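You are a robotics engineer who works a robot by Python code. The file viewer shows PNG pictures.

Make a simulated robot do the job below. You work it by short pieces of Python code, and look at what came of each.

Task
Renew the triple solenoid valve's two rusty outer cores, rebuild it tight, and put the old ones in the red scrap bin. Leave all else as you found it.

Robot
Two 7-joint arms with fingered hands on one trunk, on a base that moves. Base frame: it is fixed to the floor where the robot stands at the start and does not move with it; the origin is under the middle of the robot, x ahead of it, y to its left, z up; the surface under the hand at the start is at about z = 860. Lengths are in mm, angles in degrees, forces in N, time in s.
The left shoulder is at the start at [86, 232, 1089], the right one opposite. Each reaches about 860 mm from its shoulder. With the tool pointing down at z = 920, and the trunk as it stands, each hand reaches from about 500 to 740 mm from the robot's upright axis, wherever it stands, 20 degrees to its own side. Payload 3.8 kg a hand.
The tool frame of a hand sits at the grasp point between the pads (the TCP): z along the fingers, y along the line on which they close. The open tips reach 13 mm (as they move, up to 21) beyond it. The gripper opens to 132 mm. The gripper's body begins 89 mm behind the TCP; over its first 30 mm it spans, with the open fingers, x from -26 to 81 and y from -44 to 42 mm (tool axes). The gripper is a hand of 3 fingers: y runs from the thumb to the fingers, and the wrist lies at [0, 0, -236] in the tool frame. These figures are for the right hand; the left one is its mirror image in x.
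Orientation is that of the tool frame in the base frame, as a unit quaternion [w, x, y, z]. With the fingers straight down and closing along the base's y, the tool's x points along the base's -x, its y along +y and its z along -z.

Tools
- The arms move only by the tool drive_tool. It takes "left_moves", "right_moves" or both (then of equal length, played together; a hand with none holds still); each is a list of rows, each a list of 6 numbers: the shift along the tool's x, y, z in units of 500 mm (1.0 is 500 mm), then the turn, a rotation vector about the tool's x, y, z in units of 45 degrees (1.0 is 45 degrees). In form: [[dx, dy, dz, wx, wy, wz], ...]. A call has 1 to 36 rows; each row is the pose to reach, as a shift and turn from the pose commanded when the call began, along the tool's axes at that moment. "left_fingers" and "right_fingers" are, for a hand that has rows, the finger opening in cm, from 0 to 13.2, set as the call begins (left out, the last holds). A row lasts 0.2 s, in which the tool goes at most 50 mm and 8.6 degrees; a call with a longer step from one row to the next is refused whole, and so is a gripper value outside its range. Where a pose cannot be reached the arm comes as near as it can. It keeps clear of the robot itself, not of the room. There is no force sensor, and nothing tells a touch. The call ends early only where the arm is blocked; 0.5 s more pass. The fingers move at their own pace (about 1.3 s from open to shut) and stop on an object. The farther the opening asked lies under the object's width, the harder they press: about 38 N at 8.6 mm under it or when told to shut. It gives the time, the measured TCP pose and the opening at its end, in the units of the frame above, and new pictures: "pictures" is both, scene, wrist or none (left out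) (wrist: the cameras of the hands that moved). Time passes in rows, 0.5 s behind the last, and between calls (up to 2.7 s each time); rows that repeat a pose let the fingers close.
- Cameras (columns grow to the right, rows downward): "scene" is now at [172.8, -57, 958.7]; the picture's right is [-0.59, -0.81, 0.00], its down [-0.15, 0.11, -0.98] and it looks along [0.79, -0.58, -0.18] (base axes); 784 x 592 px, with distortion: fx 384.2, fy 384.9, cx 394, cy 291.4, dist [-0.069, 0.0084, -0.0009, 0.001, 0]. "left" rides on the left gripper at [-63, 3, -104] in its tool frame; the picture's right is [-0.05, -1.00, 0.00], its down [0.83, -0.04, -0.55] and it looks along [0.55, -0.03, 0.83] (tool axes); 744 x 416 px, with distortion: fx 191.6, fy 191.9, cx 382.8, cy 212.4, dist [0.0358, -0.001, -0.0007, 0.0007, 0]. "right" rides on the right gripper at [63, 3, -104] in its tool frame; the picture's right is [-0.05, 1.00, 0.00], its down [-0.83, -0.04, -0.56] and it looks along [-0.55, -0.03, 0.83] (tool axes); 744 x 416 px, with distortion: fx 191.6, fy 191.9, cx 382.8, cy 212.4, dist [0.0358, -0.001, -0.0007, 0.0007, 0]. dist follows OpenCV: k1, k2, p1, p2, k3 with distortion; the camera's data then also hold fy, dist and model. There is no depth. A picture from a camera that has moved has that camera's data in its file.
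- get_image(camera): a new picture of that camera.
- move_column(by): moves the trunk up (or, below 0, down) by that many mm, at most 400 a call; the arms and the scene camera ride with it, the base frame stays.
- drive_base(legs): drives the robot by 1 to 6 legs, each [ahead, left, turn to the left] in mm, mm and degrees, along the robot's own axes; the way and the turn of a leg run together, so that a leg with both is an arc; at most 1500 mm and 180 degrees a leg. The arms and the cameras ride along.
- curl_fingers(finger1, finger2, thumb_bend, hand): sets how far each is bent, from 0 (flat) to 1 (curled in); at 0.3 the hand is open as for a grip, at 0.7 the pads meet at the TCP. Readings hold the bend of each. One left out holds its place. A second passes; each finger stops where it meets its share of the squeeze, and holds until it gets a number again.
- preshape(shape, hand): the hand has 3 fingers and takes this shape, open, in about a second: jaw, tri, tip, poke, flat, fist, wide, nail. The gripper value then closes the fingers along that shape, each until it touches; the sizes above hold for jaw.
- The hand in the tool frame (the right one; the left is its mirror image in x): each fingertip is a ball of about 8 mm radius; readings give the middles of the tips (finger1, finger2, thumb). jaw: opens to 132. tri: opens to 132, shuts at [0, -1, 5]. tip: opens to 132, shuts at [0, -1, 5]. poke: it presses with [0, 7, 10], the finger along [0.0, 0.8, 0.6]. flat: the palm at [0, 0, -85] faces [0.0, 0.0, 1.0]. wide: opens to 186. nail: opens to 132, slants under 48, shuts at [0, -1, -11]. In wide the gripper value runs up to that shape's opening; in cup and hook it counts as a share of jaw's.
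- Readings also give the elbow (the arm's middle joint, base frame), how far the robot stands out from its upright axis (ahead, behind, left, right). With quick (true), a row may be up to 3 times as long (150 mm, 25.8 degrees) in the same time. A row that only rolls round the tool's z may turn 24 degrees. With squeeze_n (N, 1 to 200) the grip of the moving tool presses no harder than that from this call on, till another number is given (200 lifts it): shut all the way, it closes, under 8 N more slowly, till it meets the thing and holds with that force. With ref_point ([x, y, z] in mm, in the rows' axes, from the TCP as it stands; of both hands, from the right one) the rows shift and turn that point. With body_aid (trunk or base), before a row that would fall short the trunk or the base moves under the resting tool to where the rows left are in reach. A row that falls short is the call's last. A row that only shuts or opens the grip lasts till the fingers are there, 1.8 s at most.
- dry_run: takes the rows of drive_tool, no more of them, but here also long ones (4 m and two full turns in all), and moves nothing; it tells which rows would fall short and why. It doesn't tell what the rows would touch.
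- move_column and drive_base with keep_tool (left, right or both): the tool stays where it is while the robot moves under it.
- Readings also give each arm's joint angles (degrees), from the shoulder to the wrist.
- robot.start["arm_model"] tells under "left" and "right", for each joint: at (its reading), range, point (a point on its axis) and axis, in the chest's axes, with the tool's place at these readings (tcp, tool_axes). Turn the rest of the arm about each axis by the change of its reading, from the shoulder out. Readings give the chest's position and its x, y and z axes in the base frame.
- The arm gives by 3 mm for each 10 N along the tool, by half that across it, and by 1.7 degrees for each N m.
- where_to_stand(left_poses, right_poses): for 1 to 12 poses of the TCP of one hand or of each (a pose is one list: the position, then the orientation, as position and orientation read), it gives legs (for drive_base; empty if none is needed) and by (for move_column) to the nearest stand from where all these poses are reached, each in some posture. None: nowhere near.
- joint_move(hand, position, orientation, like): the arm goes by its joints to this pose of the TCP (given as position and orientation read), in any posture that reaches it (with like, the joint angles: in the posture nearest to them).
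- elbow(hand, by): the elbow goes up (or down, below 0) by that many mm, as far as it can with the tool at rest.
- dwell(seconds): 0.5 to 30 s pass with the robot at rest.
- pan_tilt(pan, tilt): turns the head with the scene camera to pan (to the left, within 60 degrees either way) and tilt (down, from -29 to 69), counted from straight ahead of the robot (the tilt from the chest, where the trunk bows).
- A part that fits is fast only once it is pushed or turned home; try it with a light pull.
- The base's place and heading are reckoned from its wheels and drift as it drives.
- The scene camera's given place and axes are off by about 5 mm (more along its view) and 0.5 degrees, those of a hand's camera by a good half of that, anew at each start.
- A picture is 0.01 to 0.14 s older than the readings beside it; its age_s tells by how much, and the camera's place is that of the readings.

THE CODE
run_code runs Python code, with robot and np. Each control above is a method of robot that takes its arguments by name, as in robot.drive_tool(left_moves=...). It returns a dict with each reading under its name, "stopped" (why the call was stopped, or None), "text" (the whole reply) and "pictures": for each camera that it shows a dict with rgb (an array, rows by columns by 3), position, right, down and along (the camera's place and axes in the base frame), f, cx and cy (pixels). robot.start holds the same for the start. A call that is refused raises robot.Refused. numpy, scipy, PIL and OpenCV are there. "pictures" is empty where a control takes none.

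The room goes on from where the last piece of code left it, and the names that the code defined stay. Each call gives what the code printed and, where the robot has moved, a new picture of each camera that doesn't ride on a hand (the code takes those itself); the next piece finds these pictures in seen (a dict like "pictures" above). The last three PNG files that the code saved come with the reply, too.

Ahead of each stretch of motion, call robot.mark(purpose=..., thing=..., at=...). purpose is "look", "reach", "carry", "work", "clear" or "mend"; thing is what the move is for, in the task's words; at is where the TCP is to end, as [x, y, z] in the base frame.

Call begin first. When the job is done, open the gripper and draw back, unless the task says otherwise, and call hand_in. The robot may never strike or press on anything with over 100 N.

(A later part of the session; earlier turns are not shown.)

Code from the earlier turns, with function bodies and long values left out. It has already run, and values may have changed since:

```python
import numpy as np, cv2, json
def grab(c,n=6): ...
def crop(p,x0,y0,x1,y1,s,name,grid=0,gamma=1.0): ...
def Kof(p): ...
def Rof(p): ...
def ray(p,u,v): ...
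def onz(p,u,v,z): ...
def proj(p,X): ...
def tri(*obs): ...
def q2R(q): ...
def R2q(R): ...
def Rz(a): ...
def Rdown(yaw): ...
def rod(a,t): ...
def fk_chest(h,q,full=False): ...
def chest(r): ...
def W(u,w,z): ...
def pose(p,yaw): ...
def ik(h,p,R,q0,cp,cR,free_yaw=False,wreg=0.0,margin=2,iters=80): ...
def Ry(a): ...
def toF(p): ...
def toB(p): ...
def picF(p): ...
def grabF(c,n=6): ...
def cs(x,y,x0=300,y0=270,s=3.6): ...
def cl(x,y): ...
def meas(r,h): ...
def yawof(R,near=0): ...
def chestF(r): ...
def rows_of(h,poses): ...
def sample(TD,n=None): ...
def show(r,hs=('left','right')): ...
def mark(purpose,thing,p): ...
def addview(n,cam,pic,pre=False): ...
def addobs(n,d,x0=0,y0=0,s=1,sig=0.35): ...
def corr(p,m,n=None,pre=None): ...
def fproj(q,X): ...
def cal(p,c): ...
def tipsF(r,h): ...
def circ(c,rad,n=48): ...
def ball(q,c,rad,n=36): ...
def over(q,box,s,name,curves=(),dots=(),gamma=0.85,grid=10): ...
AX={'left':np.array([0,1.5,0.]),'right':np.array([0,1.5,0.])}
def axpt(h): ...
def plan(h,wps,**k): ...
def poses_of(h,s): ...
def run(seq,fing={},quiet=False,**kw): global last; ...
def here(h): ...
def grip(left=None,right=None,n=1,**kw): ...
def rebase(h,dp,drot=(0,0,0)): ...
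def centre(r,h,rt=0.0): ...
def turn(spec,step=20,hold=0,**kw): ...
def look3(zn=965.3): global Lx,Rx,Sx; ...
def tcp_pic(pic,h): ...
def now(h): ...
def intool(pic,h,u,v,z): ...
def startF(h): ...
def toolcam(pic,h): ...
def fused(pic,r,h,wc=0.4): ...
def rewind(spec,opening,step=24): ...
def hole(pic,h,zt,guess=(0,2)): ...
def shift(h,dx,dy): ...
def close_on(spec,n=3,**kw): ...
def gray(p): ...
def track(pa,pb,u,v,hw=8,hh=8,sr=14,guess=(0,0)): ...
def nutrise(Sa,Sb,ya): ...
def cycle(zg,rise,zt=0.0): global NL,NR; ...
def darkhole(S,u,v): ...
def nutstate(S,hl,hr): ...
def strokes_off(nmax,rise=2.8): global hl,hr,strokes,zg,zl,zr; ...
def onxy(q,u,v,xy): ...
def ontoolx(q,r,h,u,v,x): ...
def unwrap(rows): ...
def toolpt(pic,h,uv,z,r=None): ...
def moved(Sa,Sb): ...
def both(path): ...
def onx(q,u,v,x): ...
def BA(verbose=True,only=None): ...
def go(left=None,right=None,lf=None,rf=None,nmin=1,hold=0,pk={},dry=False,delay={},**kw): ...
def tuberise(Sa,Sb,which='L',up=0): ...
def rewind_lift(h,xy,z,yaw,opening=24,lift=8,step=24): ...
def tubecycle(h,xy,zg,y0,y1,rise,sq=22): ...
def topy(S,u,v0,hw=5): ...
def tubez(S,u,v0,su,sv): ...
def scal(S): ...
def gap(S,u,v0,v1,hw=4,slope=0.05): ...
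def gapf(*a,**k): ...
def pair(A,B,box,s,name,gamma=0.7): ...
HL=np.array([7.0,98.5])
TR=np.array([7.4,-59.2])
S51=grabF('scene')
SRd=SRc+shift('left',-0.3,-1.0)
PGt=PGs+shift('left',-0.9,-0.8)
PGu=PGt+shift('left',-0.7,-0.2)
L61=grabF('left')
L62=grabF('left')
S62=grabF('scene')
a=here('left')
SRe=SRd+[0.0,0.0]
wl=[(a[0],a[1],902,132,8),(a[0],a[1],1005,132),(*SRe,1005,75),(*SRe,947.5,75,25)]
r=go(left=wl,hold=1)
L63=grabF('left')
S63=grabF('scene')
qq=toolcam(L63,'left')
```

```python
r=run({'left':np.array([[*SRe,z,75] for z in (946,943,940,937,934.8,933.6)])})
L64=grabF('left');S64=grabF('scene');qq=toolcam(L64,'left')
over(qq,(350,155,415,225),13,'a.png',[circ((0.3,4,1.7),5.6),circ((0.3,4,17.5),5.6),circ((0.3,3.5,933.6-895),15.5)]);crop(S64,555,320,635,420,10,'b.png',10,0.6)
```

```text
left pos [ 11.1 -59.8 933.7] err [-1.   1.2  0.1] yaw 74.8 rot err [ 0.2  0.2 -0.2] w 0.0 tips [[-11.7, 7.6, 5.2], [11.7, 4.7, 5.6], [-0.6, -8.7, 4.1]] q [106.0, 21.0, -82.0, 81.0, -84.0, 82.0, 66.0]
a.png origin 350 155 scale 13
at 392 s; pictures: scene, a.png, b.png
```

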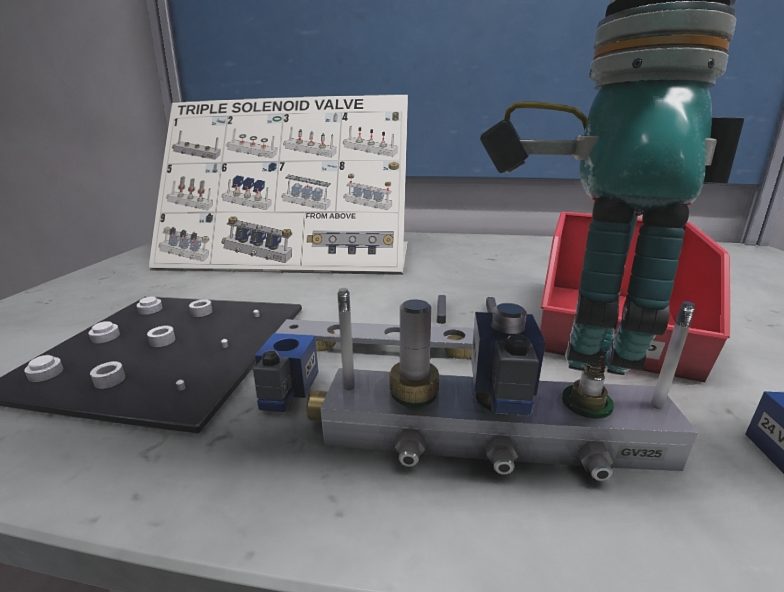

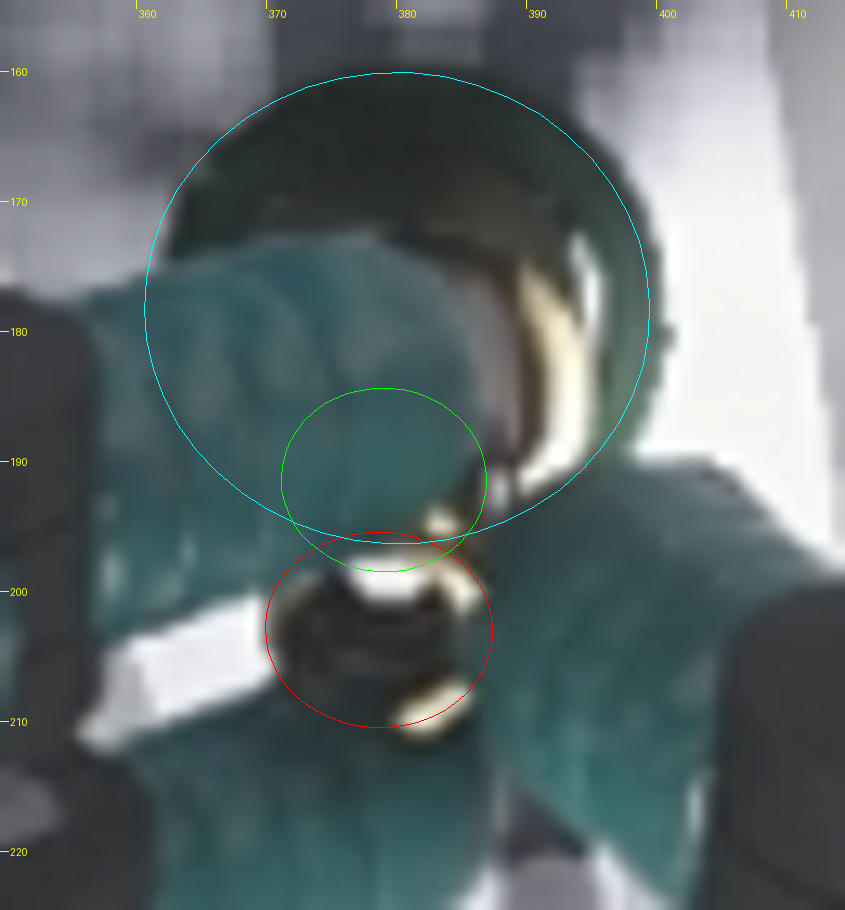

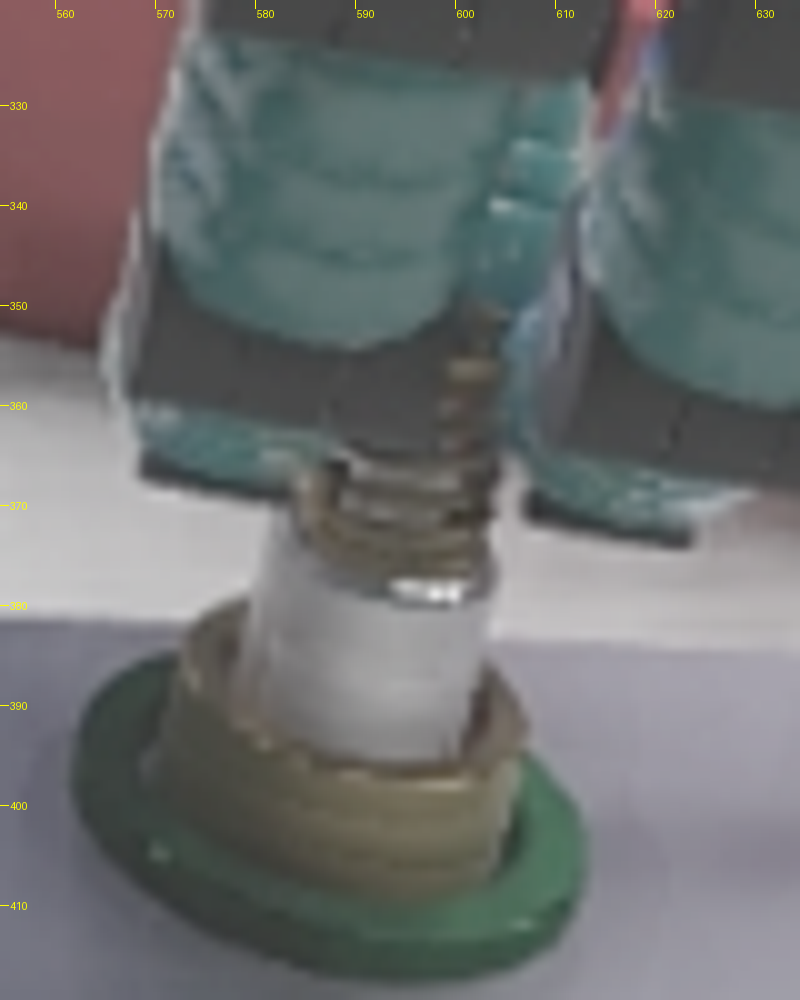

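```python
R64=grabF('right');qr=toolcam(R64,'right')
over(qr,(355,145,425,230),11,'a.png',[circ((0.3,4.3,-4.2),9),circ((0.3,4.3,921-875),15.5),circ((0.3,4.3,60),15.5)])
AX['left']=np.array([0,0,0.]);a=here('left');print(HL,TR if 'TR' in globals() else None)
TR2=np.array([7.4,-59.6])
wl=[(a[0],a[1],950,75,10),(a[0],a[1],1000,75),(HL[0],HL[1],1000,90),(HL[0],HL[1],890.8,90,30)]
b=here('right')
wr=[(b[0],b[1],1042,280),(*TR2,1042,331),(*TR2,998,331,20)]
seq=go(left=wl,right=wr,lf=64,delay={'left':2,'right':4},dry=True)
print(np.hstack([seq['left'],seq['right']]))
```

```text
a.png origin 355 145 scale 11
[ 7.  98.5] [  7.4 -59.2]
18 every row is in reach
left fingertips at the last pose, as now bent (base frame): [[552.0, -294.0, 885.0], [548.0, -317.0, 885.0], [564.0, -310.0, 886.0]]
right fingertips at the last pose, as now bent (base frame): [[509.0, -444.0, 993.0], [526.0, -460.0, 993.0], [498.0, -470.0, 994.0]]
[[  12.1  -60.9  933.6   75.   -11.6 -289.   921.   270. ]
 [  12.1  -60.9  933.6   75.   -11.6 -289.   921.   270. ]
 [  12.1  -60.9  937.    75.   -11.6 -289.   921.   270. ]
 [  12.1  -60.9  944.7   75.   -11.6 -289.   921.   270. ]
 [  12.1  -60.9  957.4   75.   -11.6 -289.   926.5  270.5]
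 [  12.1  -60.9  976.9   75.   -11.6 -289.   942.8  271.8]
 [  11.7  -49.1  998.3   76.1  -11.6 -289.   970.1  274.1]
 [  10.8  -19.1 1000.    78.9  -11.6 -289.  1006.9  277.1]
 [   9.8   11.  1000.    81.8  -10.6 -277.1 1039.6  282.5]
 [   8.8   41.2 1000.    84.6   -7.7 -242.3 1042.   290.4]
 [   7.9   71.3 1000.    87.4   -4.8 -206.5 1042.   298.3]
 [   7.1   95.5  989.4   89.7   -1.8 -170.8 1042.   306.3]
 [   7.    98.5  966.5   90.     1.1 -135.1 1042.   314.2]
 [   7.    98.5  943.8   90.     4.1  -99.4 1042.   322.2]
 [   7.    98.5  921.5   90.     6.7  -67.8 1039.5  329.2]
 [   7.    98.5  904.5   90.     7.4  -59.6 1019.6  331. ]
 [   7.    98.5  894.2   90.     7.4  -59.6 1003.5  331. ]
 [   7.    98.5  890.8   90.     7.4  -59.6  998.   331. ]]
at 392 s; pictures: scene, a.png
```

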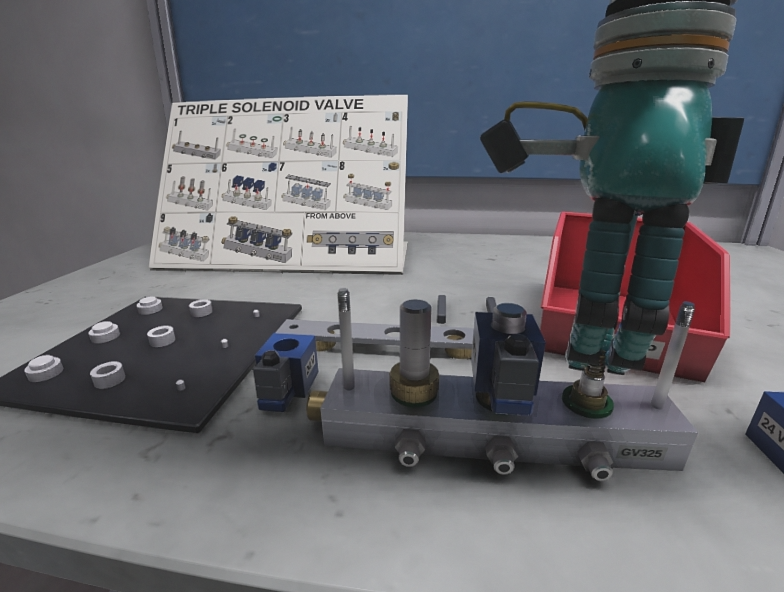

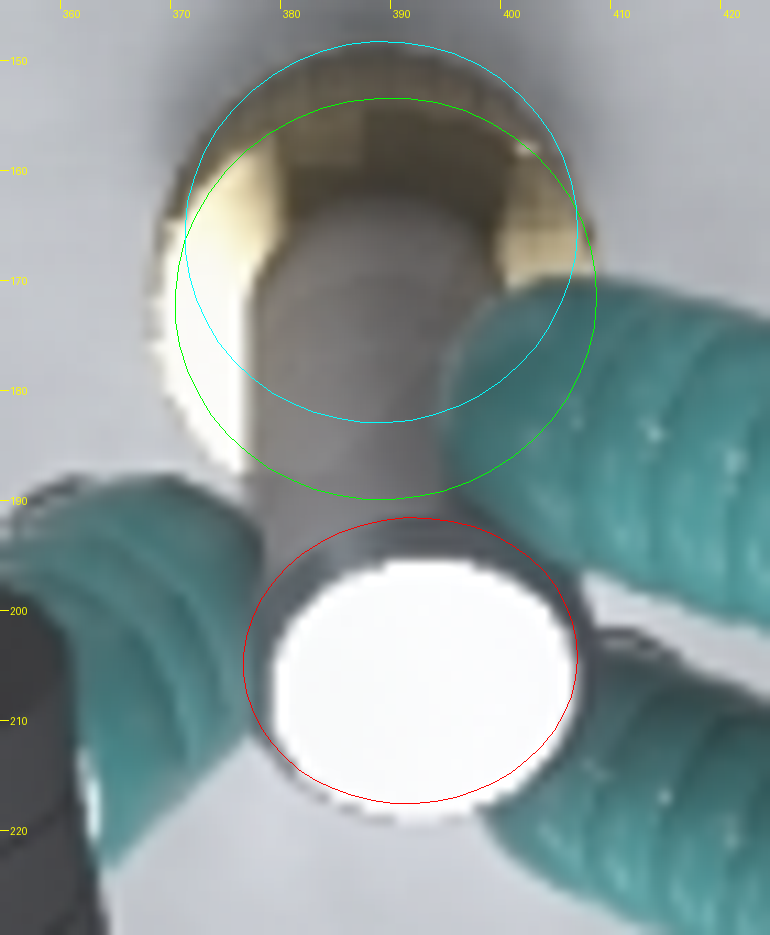

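```python
mark('carry','right tube back over its core',[*TR2,998])
r=go(left=wl,right=wr,lf=64,delay={'left':2,'right':5},hold=1)
L65=grabF('left');R65=grabF('right');S65=grabF('scene');qr=toolcam(R65,'right')
crop(L65,280,110,490,290,4.5,'c.png',20,0.8)
over(qr,(355,125,425,230),9,'a.png',[circ((0.3,4.3,-4.2),9),circ((0.3,4.3,46),16.5),circ((0.3,4.3,998-895),15.5)]);crop(S65,545,260,655,420,6,'b.png',10,0.7)
```

```text
left pos [  4.4  99.3 889.9] err [-2.6  0.8 -0.9] yaw 90.0 rot err [ 0.  0. -0.] w 64.0 tips [[-11.4, 39.4, 5.2], [11.2, 40.7, 5.4], [0.2, -41.3, 4.2]] q [96.0, 46.0, -85.0, 105.0, -91.0, 77.0, 79.0]
right pos [  6.3 -62.3 997.6] err [ 0.  -0.1 -0.4] yaw 331.2 rot err [-0.  -0.1  0.2] w 8.3 tips [[12.2, 11.9, 4.7], [-11.9, 13.9, 6.7], [0.1, -12.9, 4.4]] q [100.0, 52.0, -73.0, 106.0, -82.0, 90.0, -165.0]
a.png origin 355 125 scale 9
at 397 s; pictures: scene, c.png, a.png, b.png
```

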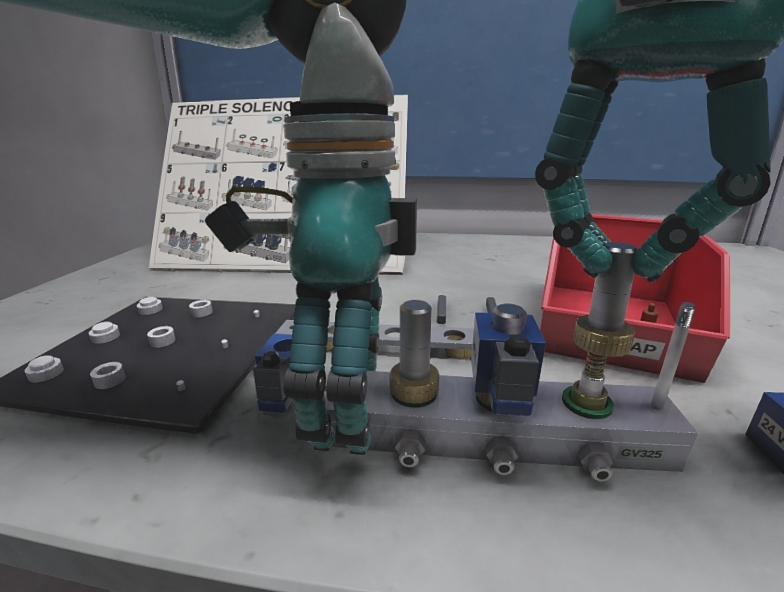

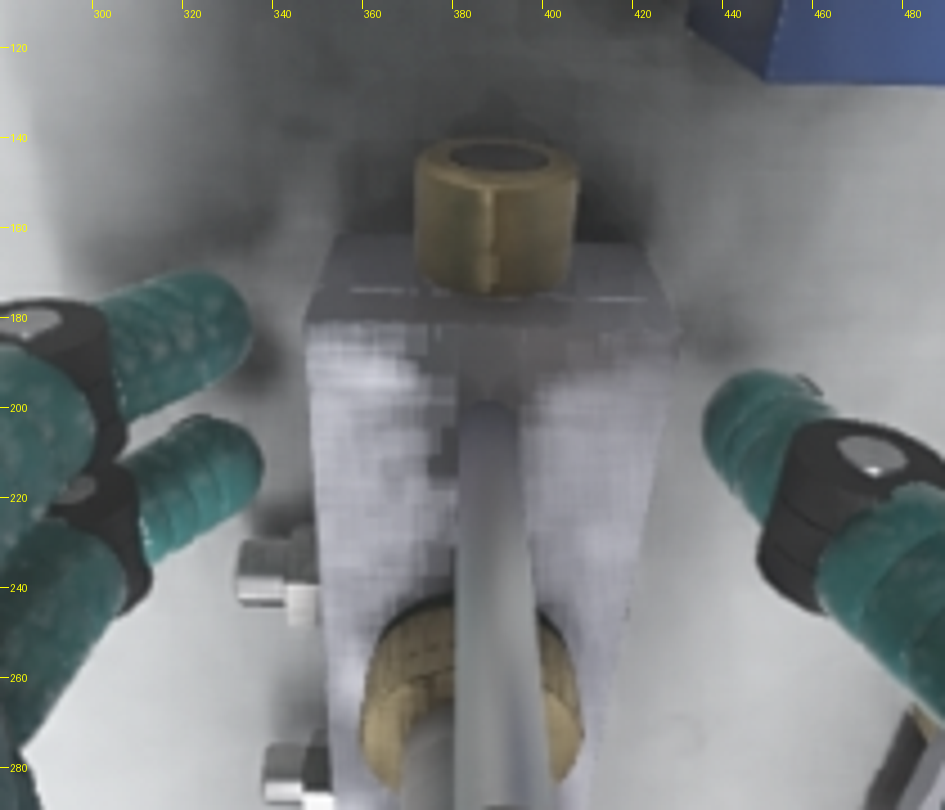

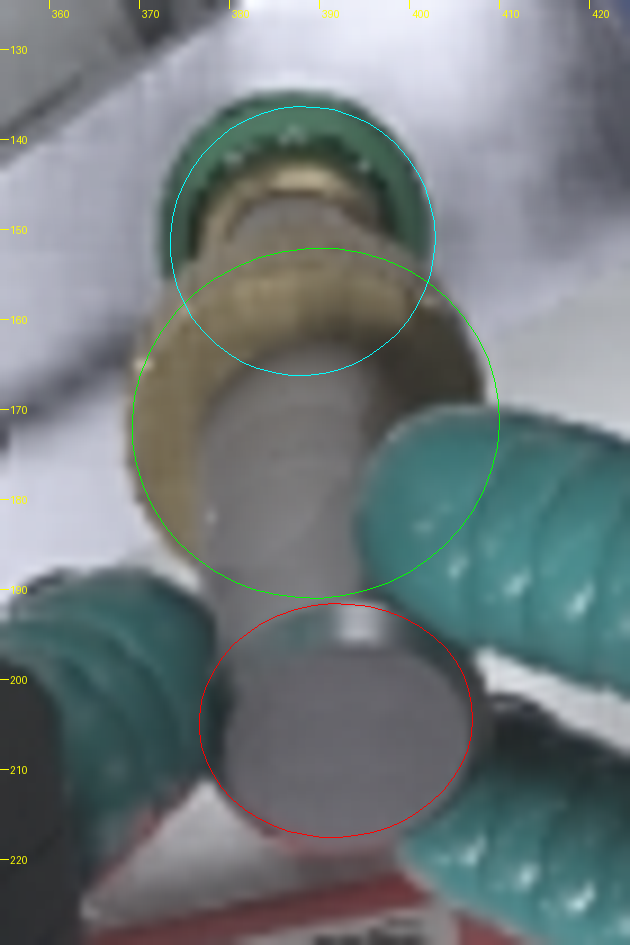

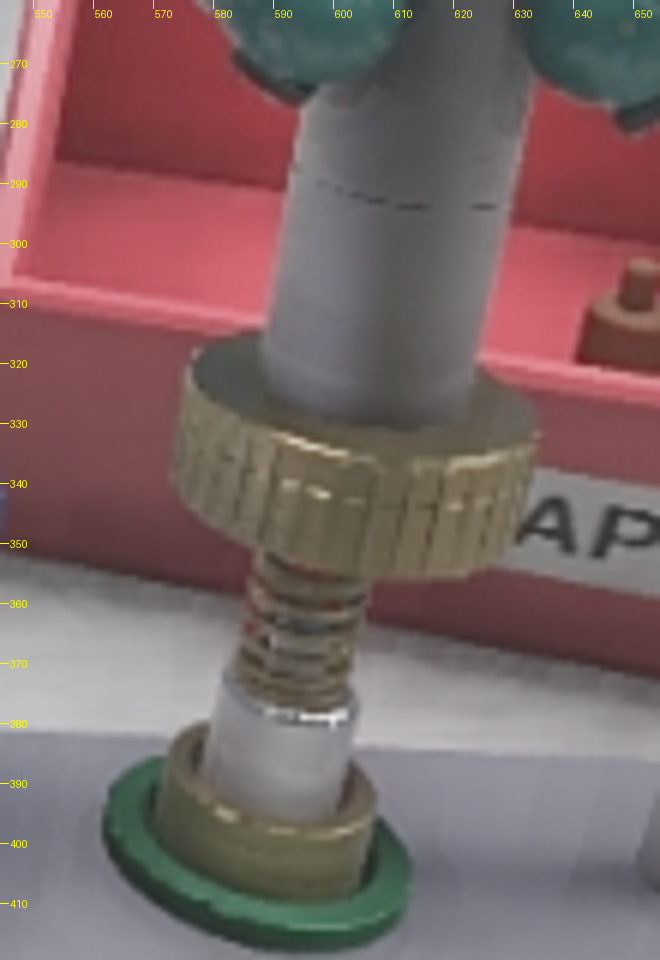

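```python
q=scal(S65);b=onz(q,589.5,388.6,903.4);print(b,q.get('n'))
over(q,(555,235,645,425),6,'b.png',[circ(b,10),circ([b[0],b[1],895],15.5),circ([b[0],b[1],938],16.3),circ([b[0],b[1],951],16.3),circ([b[0],b[1],1001],9)],gamma=0.7)
print('seal',onz(qr,387.3,149.8,997.6-895))
over(qr,(360,125,420,200),13,'a.png',[circ((2,3.6,997.6-895),15.7),circ((0,3.5,47),16.3),circ((0,3.4,60),16.3)])
```

```text
[  8.3 -59.5 903.4] 6
b.png origin 555 235 scale 6
seal [  2.7   3.5 102.6]
a.png origin 360 125 scale 13
at 397 s; pictures: b.png, a.png
```

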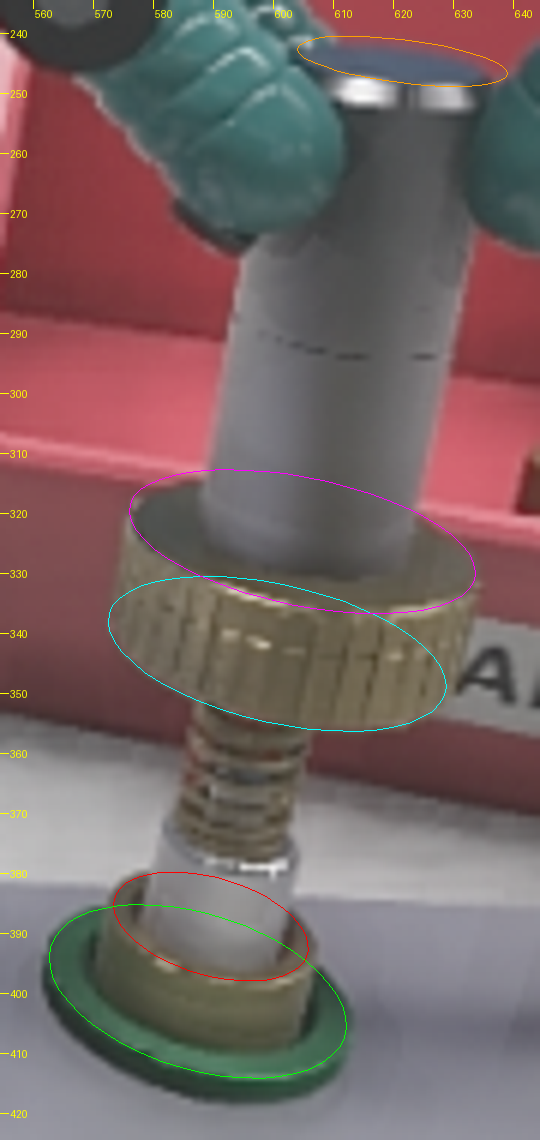

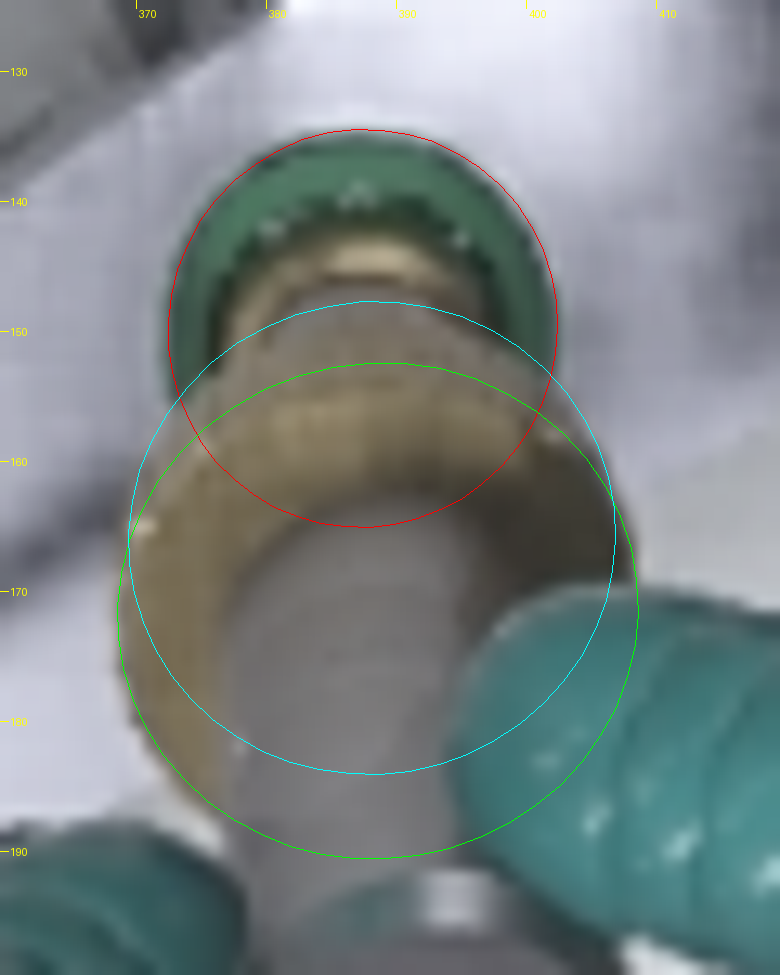

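```python
TR3=np.array([6.6,-59.2]);HL2=np.array([7.9,98.5])
mark('reach','valve body, to steady it',[*HL2,890.8])
r=close_on({'left':(HL2,890.8)},n=2,squeeze_n=25)
S66=grabF('scene');print(moved(S65,S66))
mark('carry','right tube onto its seat',[*TR3,959.5])
zs=[996.5,993,989,985,981,977,973,970,967,964.5,962,960.2,959.3]
r=run({'right':np.array([[*TR3,z,331] for z in zs])})
R67=grabF('right');S67=grabF('scene');qr=toolcam(R67,'right')
over(qr,(355,135,425,230),9,'a.png',[circ((0.3,4.3,-4.2),9),circ((0,3.5,47),16.3),circ((0.3,4.3,959.3-895),15.5)]);crop(S67,545,290,655,430,7,'b.png',10,0.7)
print(gapf(S67,592,395,423),moved(S65,S67))
```

```text
left pos [  6.2  99.5 888.9] err [-1.7  1.  -1.9] yaw 90.1 rot err [0.  0.  0.1] w 42.9 tips [[-12.2, 29.9, 5.0], [11.9, 29.4, 5.3], [0.4, -30.1, 3.9]] q [96.0, 46.0, -85.0, 105.0, -91.0, 77.0, 79.0]
{'peg1': (array([-0.2,  0. ]), 0.99), 'port1': (array([0., 0.]), 0.99), 'port3': (array([0., 0.]), 1.0)}
right pos [  5.5 -62.6 961.4] err [-0.  -0.8  2.1] yaw 331.0 rot err [ 0.1 -0.2  0. ] w 8.4 tips [[12.2, 11.9, 4.7], [-12.9, 13.8, 5.1], [0.1, -12.9, 4.4]] q [97.0, 51.0, -75.0, 107.0, -86.0, 86.0, -164.0]
a.png origin 355 135 scale 9
[406.8900146484375, 417.9700012207031, 11.079999923706055] {'peg1': (array([-0.2,  0.2]), 0.98), 'port1': (array([0.2, 0. ]), 0.99), 'port3': (array([-0.4, -0.6]), 0.98)}
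at 401 s; pictures: scene, a.png, b.png
```

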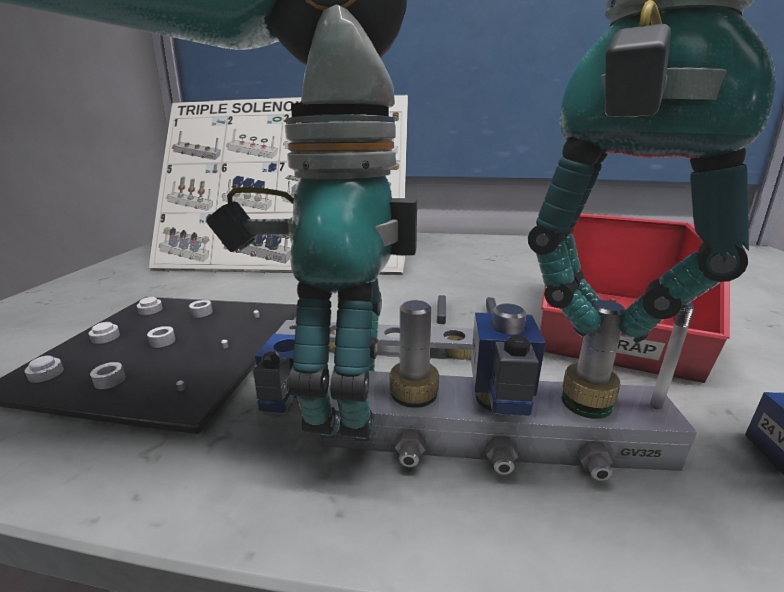

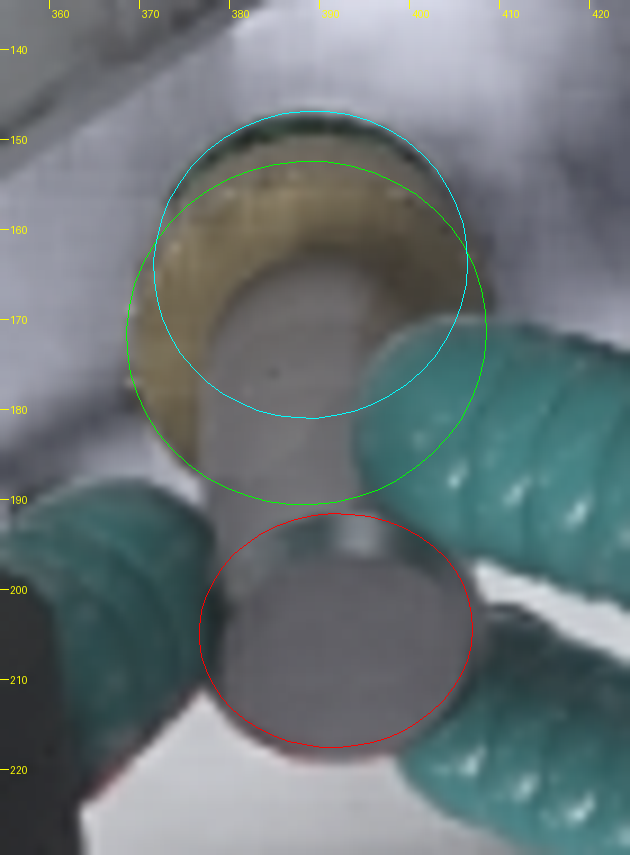

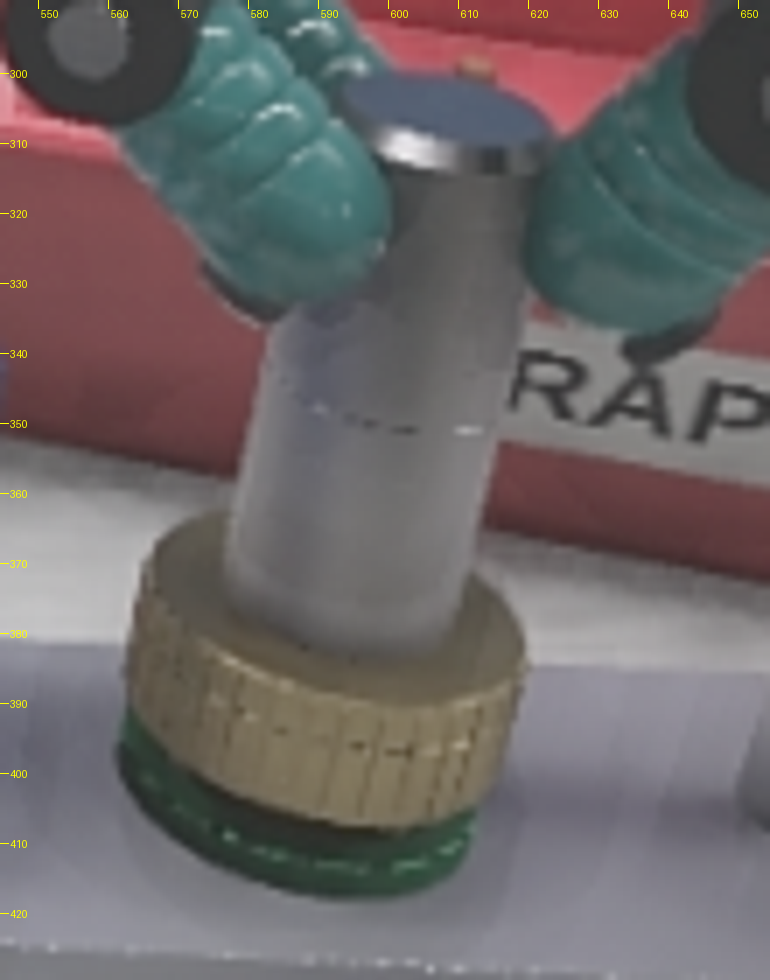

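```python
mark('work','screw the right tube in',[*TR3,958.2])
TR4=np.array([6.9,-59.2])
r=turn({'right':(TR4,958.3,3)},step=22,quick=True,squeeze_n=22);print(centre(r,'right',0.5))
S68=grabF('scene');print(gapf(S68,592,395,423),moved(S65,S68));crop(S68,545,290,655,430,6,'b.png',10,0.7)
```

```text
right pos [  6.3 -61.5 960.1] err [-1.1  0.5  1.8] yaw 2.8 rot err [ 0.2 -0.2 -0.2] w 9.0 tips [[11.5, 10.8, 3.9], [-12.9, 13.8, 5.1], [-0.3, -12.7, 3.8]] q [108.0, 52.0, -89.0, 107.0, -79.0, 77.0, 163.0]
(array([-1.8,  3.1,  4.3]), array([  8. , -58.3, 955.8]), np.float64(15.4))
[404.8800048828125, 414.8299865722656, 9.960000038146973] {'peg1': (array([-0.6, -2.4]), 0.97), 'port1': (array([ 0. , -3.4]), 0.98), 'port3': (array([ 0.4, -3.8]), 0.98)}
at 405 s; pictures: scene, b.png
```

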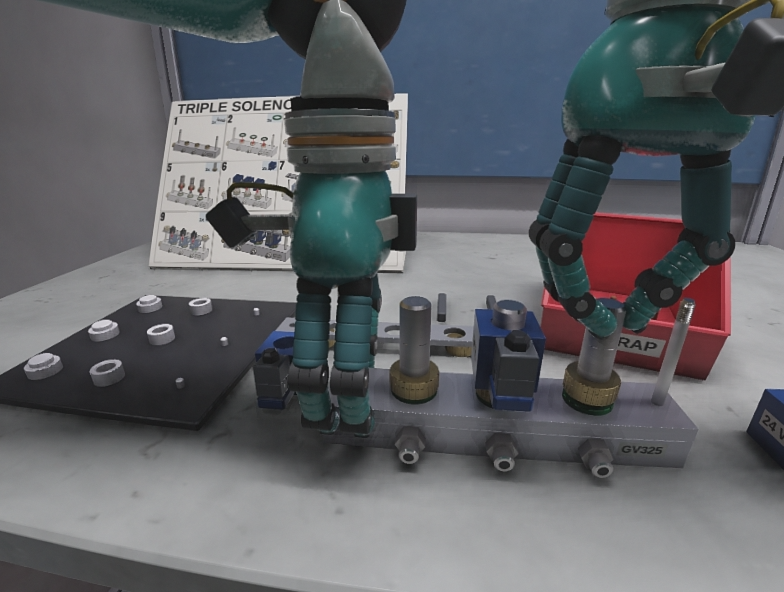

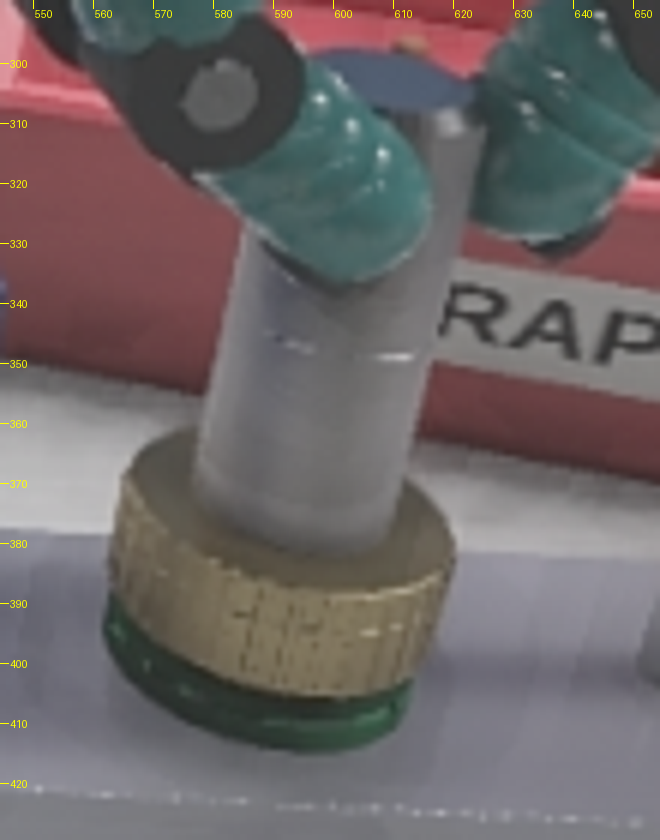

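```python
TR4=np.array([7.2,-59.2])
for zg in (960.2,959.9):
    tubecycle('right',TR4,zg,331,3,-1.2)
    S=grabF('scene');print(gapf(S,592,395,423),moved(S65,S))
crop(S,545,290,655,430,6,'b.png',10,0.7)
```

```text
right pos [  8.6 -62.8 957.9] err [ 0.9 -0.8 -1.1] yaw 3.1 rot err [0.1 0.  0.1] w 11.4 tips [[12.2, 13.1, 3.6], [-11.8, 12.2, 5.8], [-0.2, -11.2, 3.2]] q [106.0, 52.0, -87.0, 107.0, -80.0, 78.0, 162.0]
(array([-0.1,  4.4,  3.9]), array([  8.2, -58.6, 955.5]), np.float64(15.1)) (array([0.5, 4.1, 4.2]), array([  7.8, -58.7, 953.7]), np.float64(14.8))
[407.8999938964844, 416.3299865722656, 8.430000305175781] {'peg1': (array([-0.8, -1.2]), 0.98), 'port1': (array([-0.2, -2.2]), 0.98), 'port3': (array([-0.2, -2.4]), 0.98)}
right pos [  8.6 -61.1 959.2] err [0.9 0.9 0.5] yaw 2.9 rot err [ 0.1  0.  -0.1] w 11.0 tips [[12.2, 11.2, 5.0], [-12.5, 13.1, 5.1], [0.7, -13.3, 3.4]] q [104.0, 52.0, -84.0, 107.0, -82.0, 80.0, 163.0]
(array([-0.8,  2.8,  4.3]), array([  8.8, -59.7, 956.2]), np.float64(15.6)) (array([-0.9,  2.7,  4.5]), array([  9.3, -58.3, 954.7]), np.float64(15.6))
[410.92999267578125, 417.70001220703125, 6.769999980926514] {'peg1': (array([ 0. , -0.6]), 0.97), 'port1': (array([ 0., -1.]), 0.98), 'port3': (array([ 0. , -0.6]), 0.98)}
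at 426 s; pictures: scene, b.png
```

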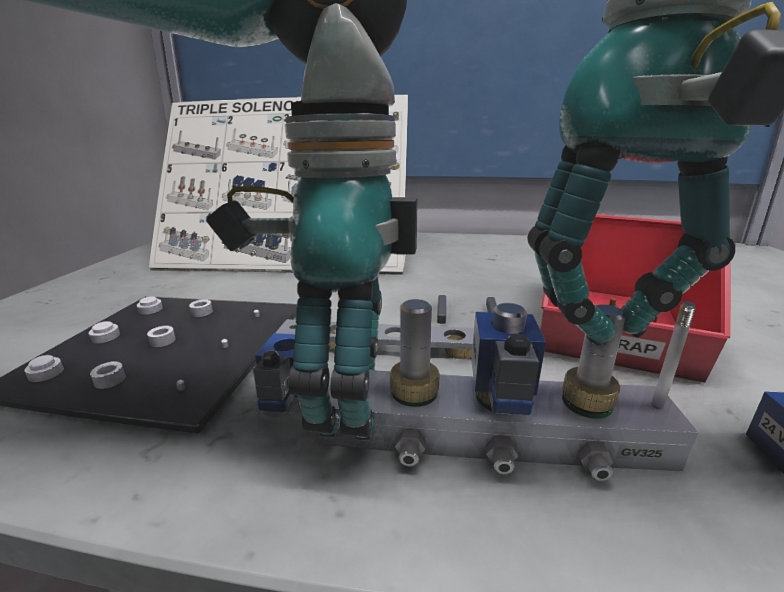

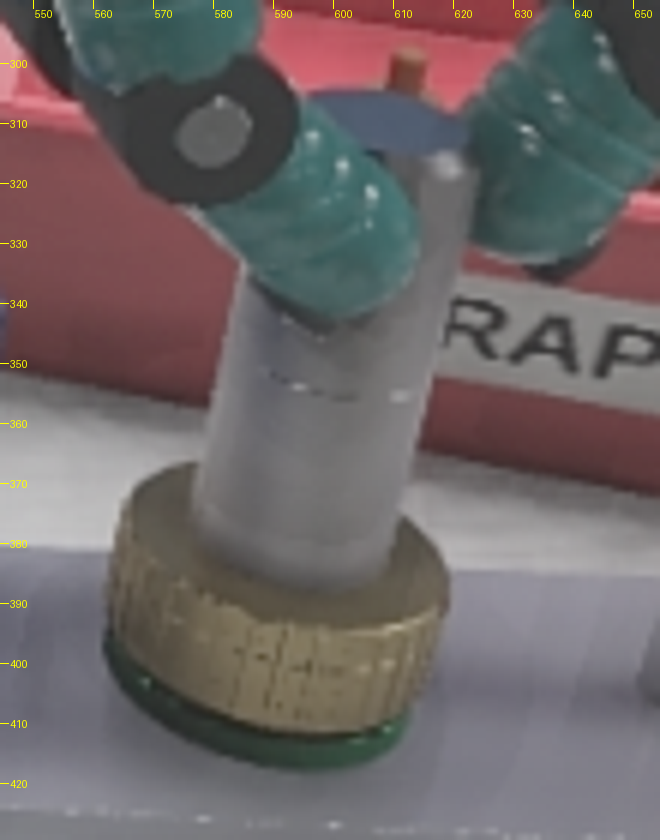

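```python
tubecycle('right',TR4,959.6,331,3,-1.2)
S=grabF('scene');print(gapf(S,592,395,423),moved(S65,S))
rewind_lift('right',TR4,959.3,331)
r=close_on({'right':(TR4,959.3)},n=2,squeeze_n=38)
S70=grabF('scene');R70=grabF('right');print(gapf(S70,592,395,423),moved(S65,S70))
r=turn({'right':(TR4,958.9,221)},step=16,quick=True)
S71=grabF('scene');R71=grabF('right');print(gapf(S71,592,395,423),moved(S65,S71))
pair(S70,S71,(550,350,635,425),6,'b.png');pair(R70,R71,(350,135,435,230),6,'a.png')
```

```text
right pos [  8.1 -61.  958.7] err [0.5 1.  0.3] yaw 3.0 rot err [ 0.1  0.1 -0. ] w 10.7 tips [[11.2, 12.7, 5.0], [-12.5, 11.2, 5.4], [0.2, -13.3, 3.1]] q [102.0, 51.0, -82.0, 106.0, -83.0, 82.0, 163.0]
(array([0.2, 2.3, 4.2]), array([  7.7, -59. , 955.8]), np.float64(15.1)) (array([-0. ,  2.4,  4.5]), array([  8. , -58.6, 954.2]), np.float64(15.2))
[412.3299865722656, 418.2900085449219, 5.960000038146973] {'peg1': (array([-0.4, -0.4]), 0.98), 'port1': (array([-0.2, -0.8]), 0.98), 'port3': (array([-0.4, -0.4]), 0.98)}
right pos [  6.2 -60.8 958.6] err [ 0.1  1.  -0.7] yaw 330.9 rot err [ 0.3 -0.  -0.1] w 11.9 tips [[11.3, 12.0, 4.6], [-12.3, 11.7, 4.2], [0.0, -11.6, 3.0]] q [94.0, 50.0, -71.0, 107.0, -88.0, 90.0, -164.0]
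[412.010009765625, 417.5299987792969, 5.519999980926514] {'peg1': (array([-0.4, -0.6]), 0.99), 'port1': (array([-0.4, -1.2]), 0.98), 'port3': (array([-0.4, -1. ]), 0.98)}
right pos [  5.3 -56.4 958.4] err [ 0.1  0.9 -0.5] yaw 221.1 rot err [-0.3 -0.2  0.1] w 11.8 tips [[11.3, 12.0, 4.6], [-12.3, 11.7, 4.2], [0.0, -11.6, 3.0]] q [96.0, 49.0, -73.0, 107.0, -87.0, 88.0, -54.0]
[411.2699890136719, 416.5199890136719, 5.25] {'peg1': (array([-0.4, -1.6]), 0.97), 'port1': (array([-0.2, -2.2]), 0.98), 'port3': (array([ 0.2, -2. ]), 0.91)}
at 446 s; pictures: scene, b.png, a.png
```

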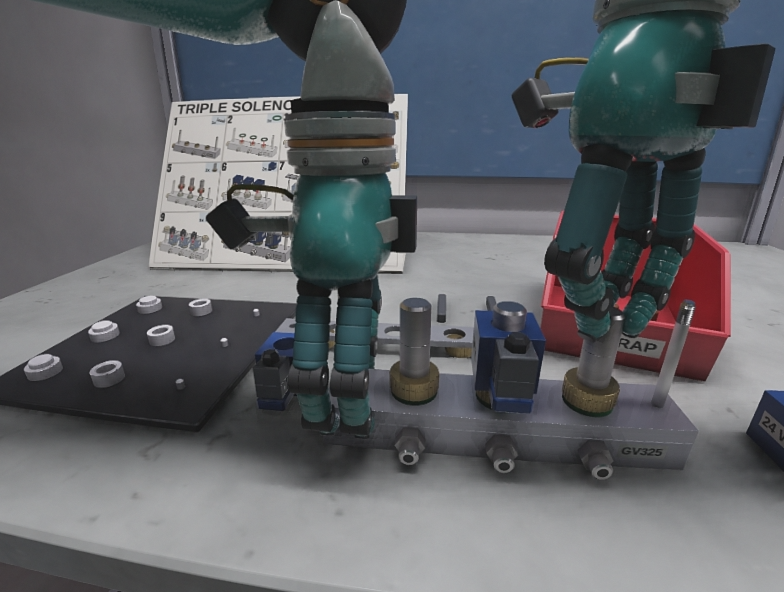

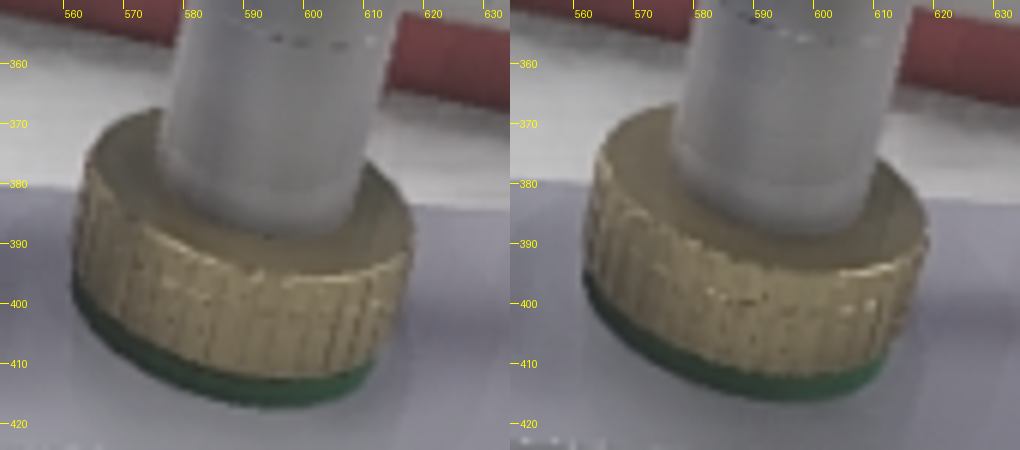

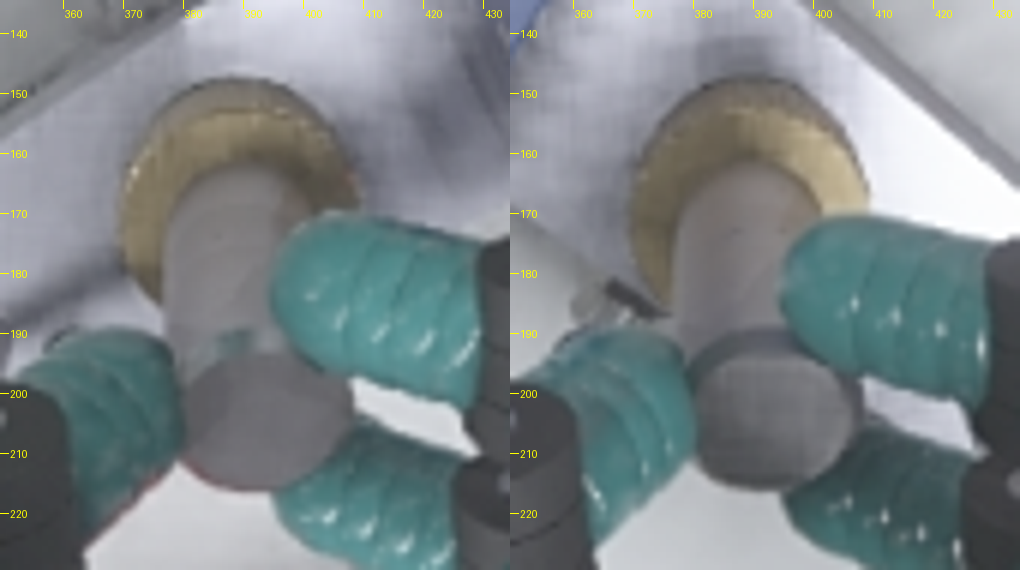

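```python
r=turn({'right':(TR4,958.7,151)},step=12,quick=True)
S72=grabF('scene');R72=grabF('right');print(gapf(S72,592,395,423),moved(S65,S72))
pair(S71,S72,(550,350,635,425),6,'b.png');pair(R71,R72,(350,135,435,230),6,'a.png')
```

```text
right pos [  9.2 -56.7 958.8] err [ 0.9 -0.1  0.1] yaw 151.5 rot err [-0.3  0.   0.5] w 11.8 tips [[11.3, 12.0, 4.6], [-11.6, 11.9, 5.1], [0.0, -11.6, 3.0]] q [97.0, 49.0, -74.0, 106.0, -86.0, 88.0, 15.0]
[412.42999267578125, 417.3699951171875, 4.940000057220459] {'peg1': (array([-0.6, -1. ]), 0.98), 'port1': (array([-0.4, -1.8]), 0.98), 'port3': (array([ 0.2, -1.2]), 0.98)}
at 448 s; pictures: scene, b.png, a.png
```

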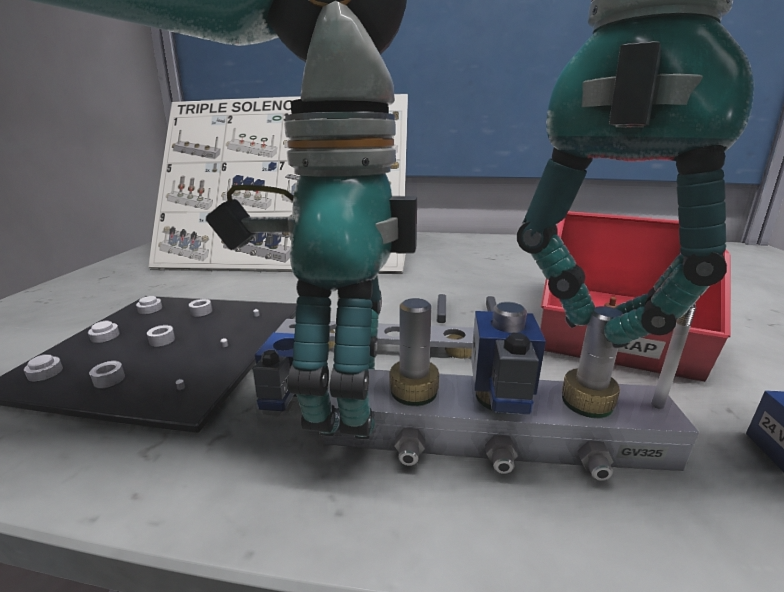

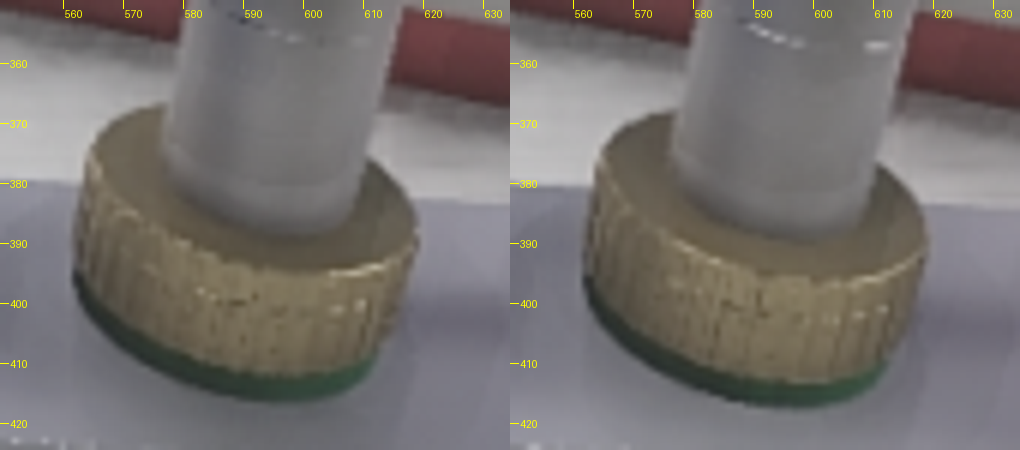

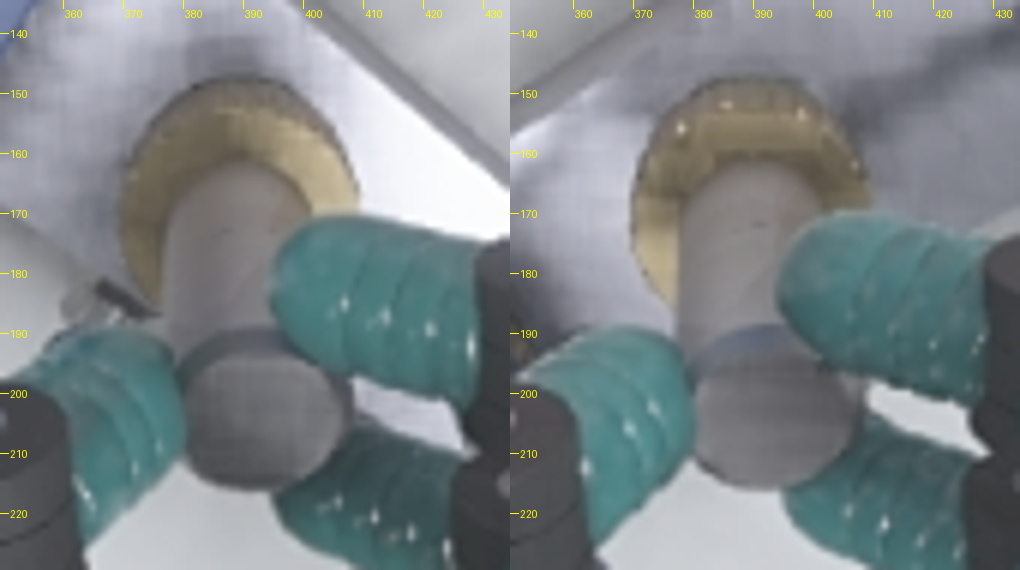

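```python
r=turn({'right':(TR4,958.7,111)},step=8,quick=True)
S73=grabF('scene');R73=grabF('right');print(gapf(S73,592,395,423),moved(S65,S73))
pair(S72,S73,(550,350,635,425),6,'b.png');pair(R72,R73,(350,135,435,230),6,'a.png')
```

```text
right pos [ 10.3 -58.8 958.1] err [ 0.5 -0.8 -0.6] yaw 111.3 rot err [-0.2  0.2  0.3] w 10.7 tips [[12.3, 7.1, 4.3], [-12.1, 16.3, 5.4], [0.3, -10.9, 2.5]] q [98.0, 50.0, -76.0, 106.0, -85.0, 86.0, 55.0]
[414.1499938964844, 418.8599853515625, 4.710000038146973] {'peg1': (array([-0.8, -1.4]), 0.98), 'port1': (array([-2.8, -1.8]), 0.98), 'port3': (array([-1.2,  1. ]), 0.96)}
at 450 s; pictures: scene, b.png, a.png
```

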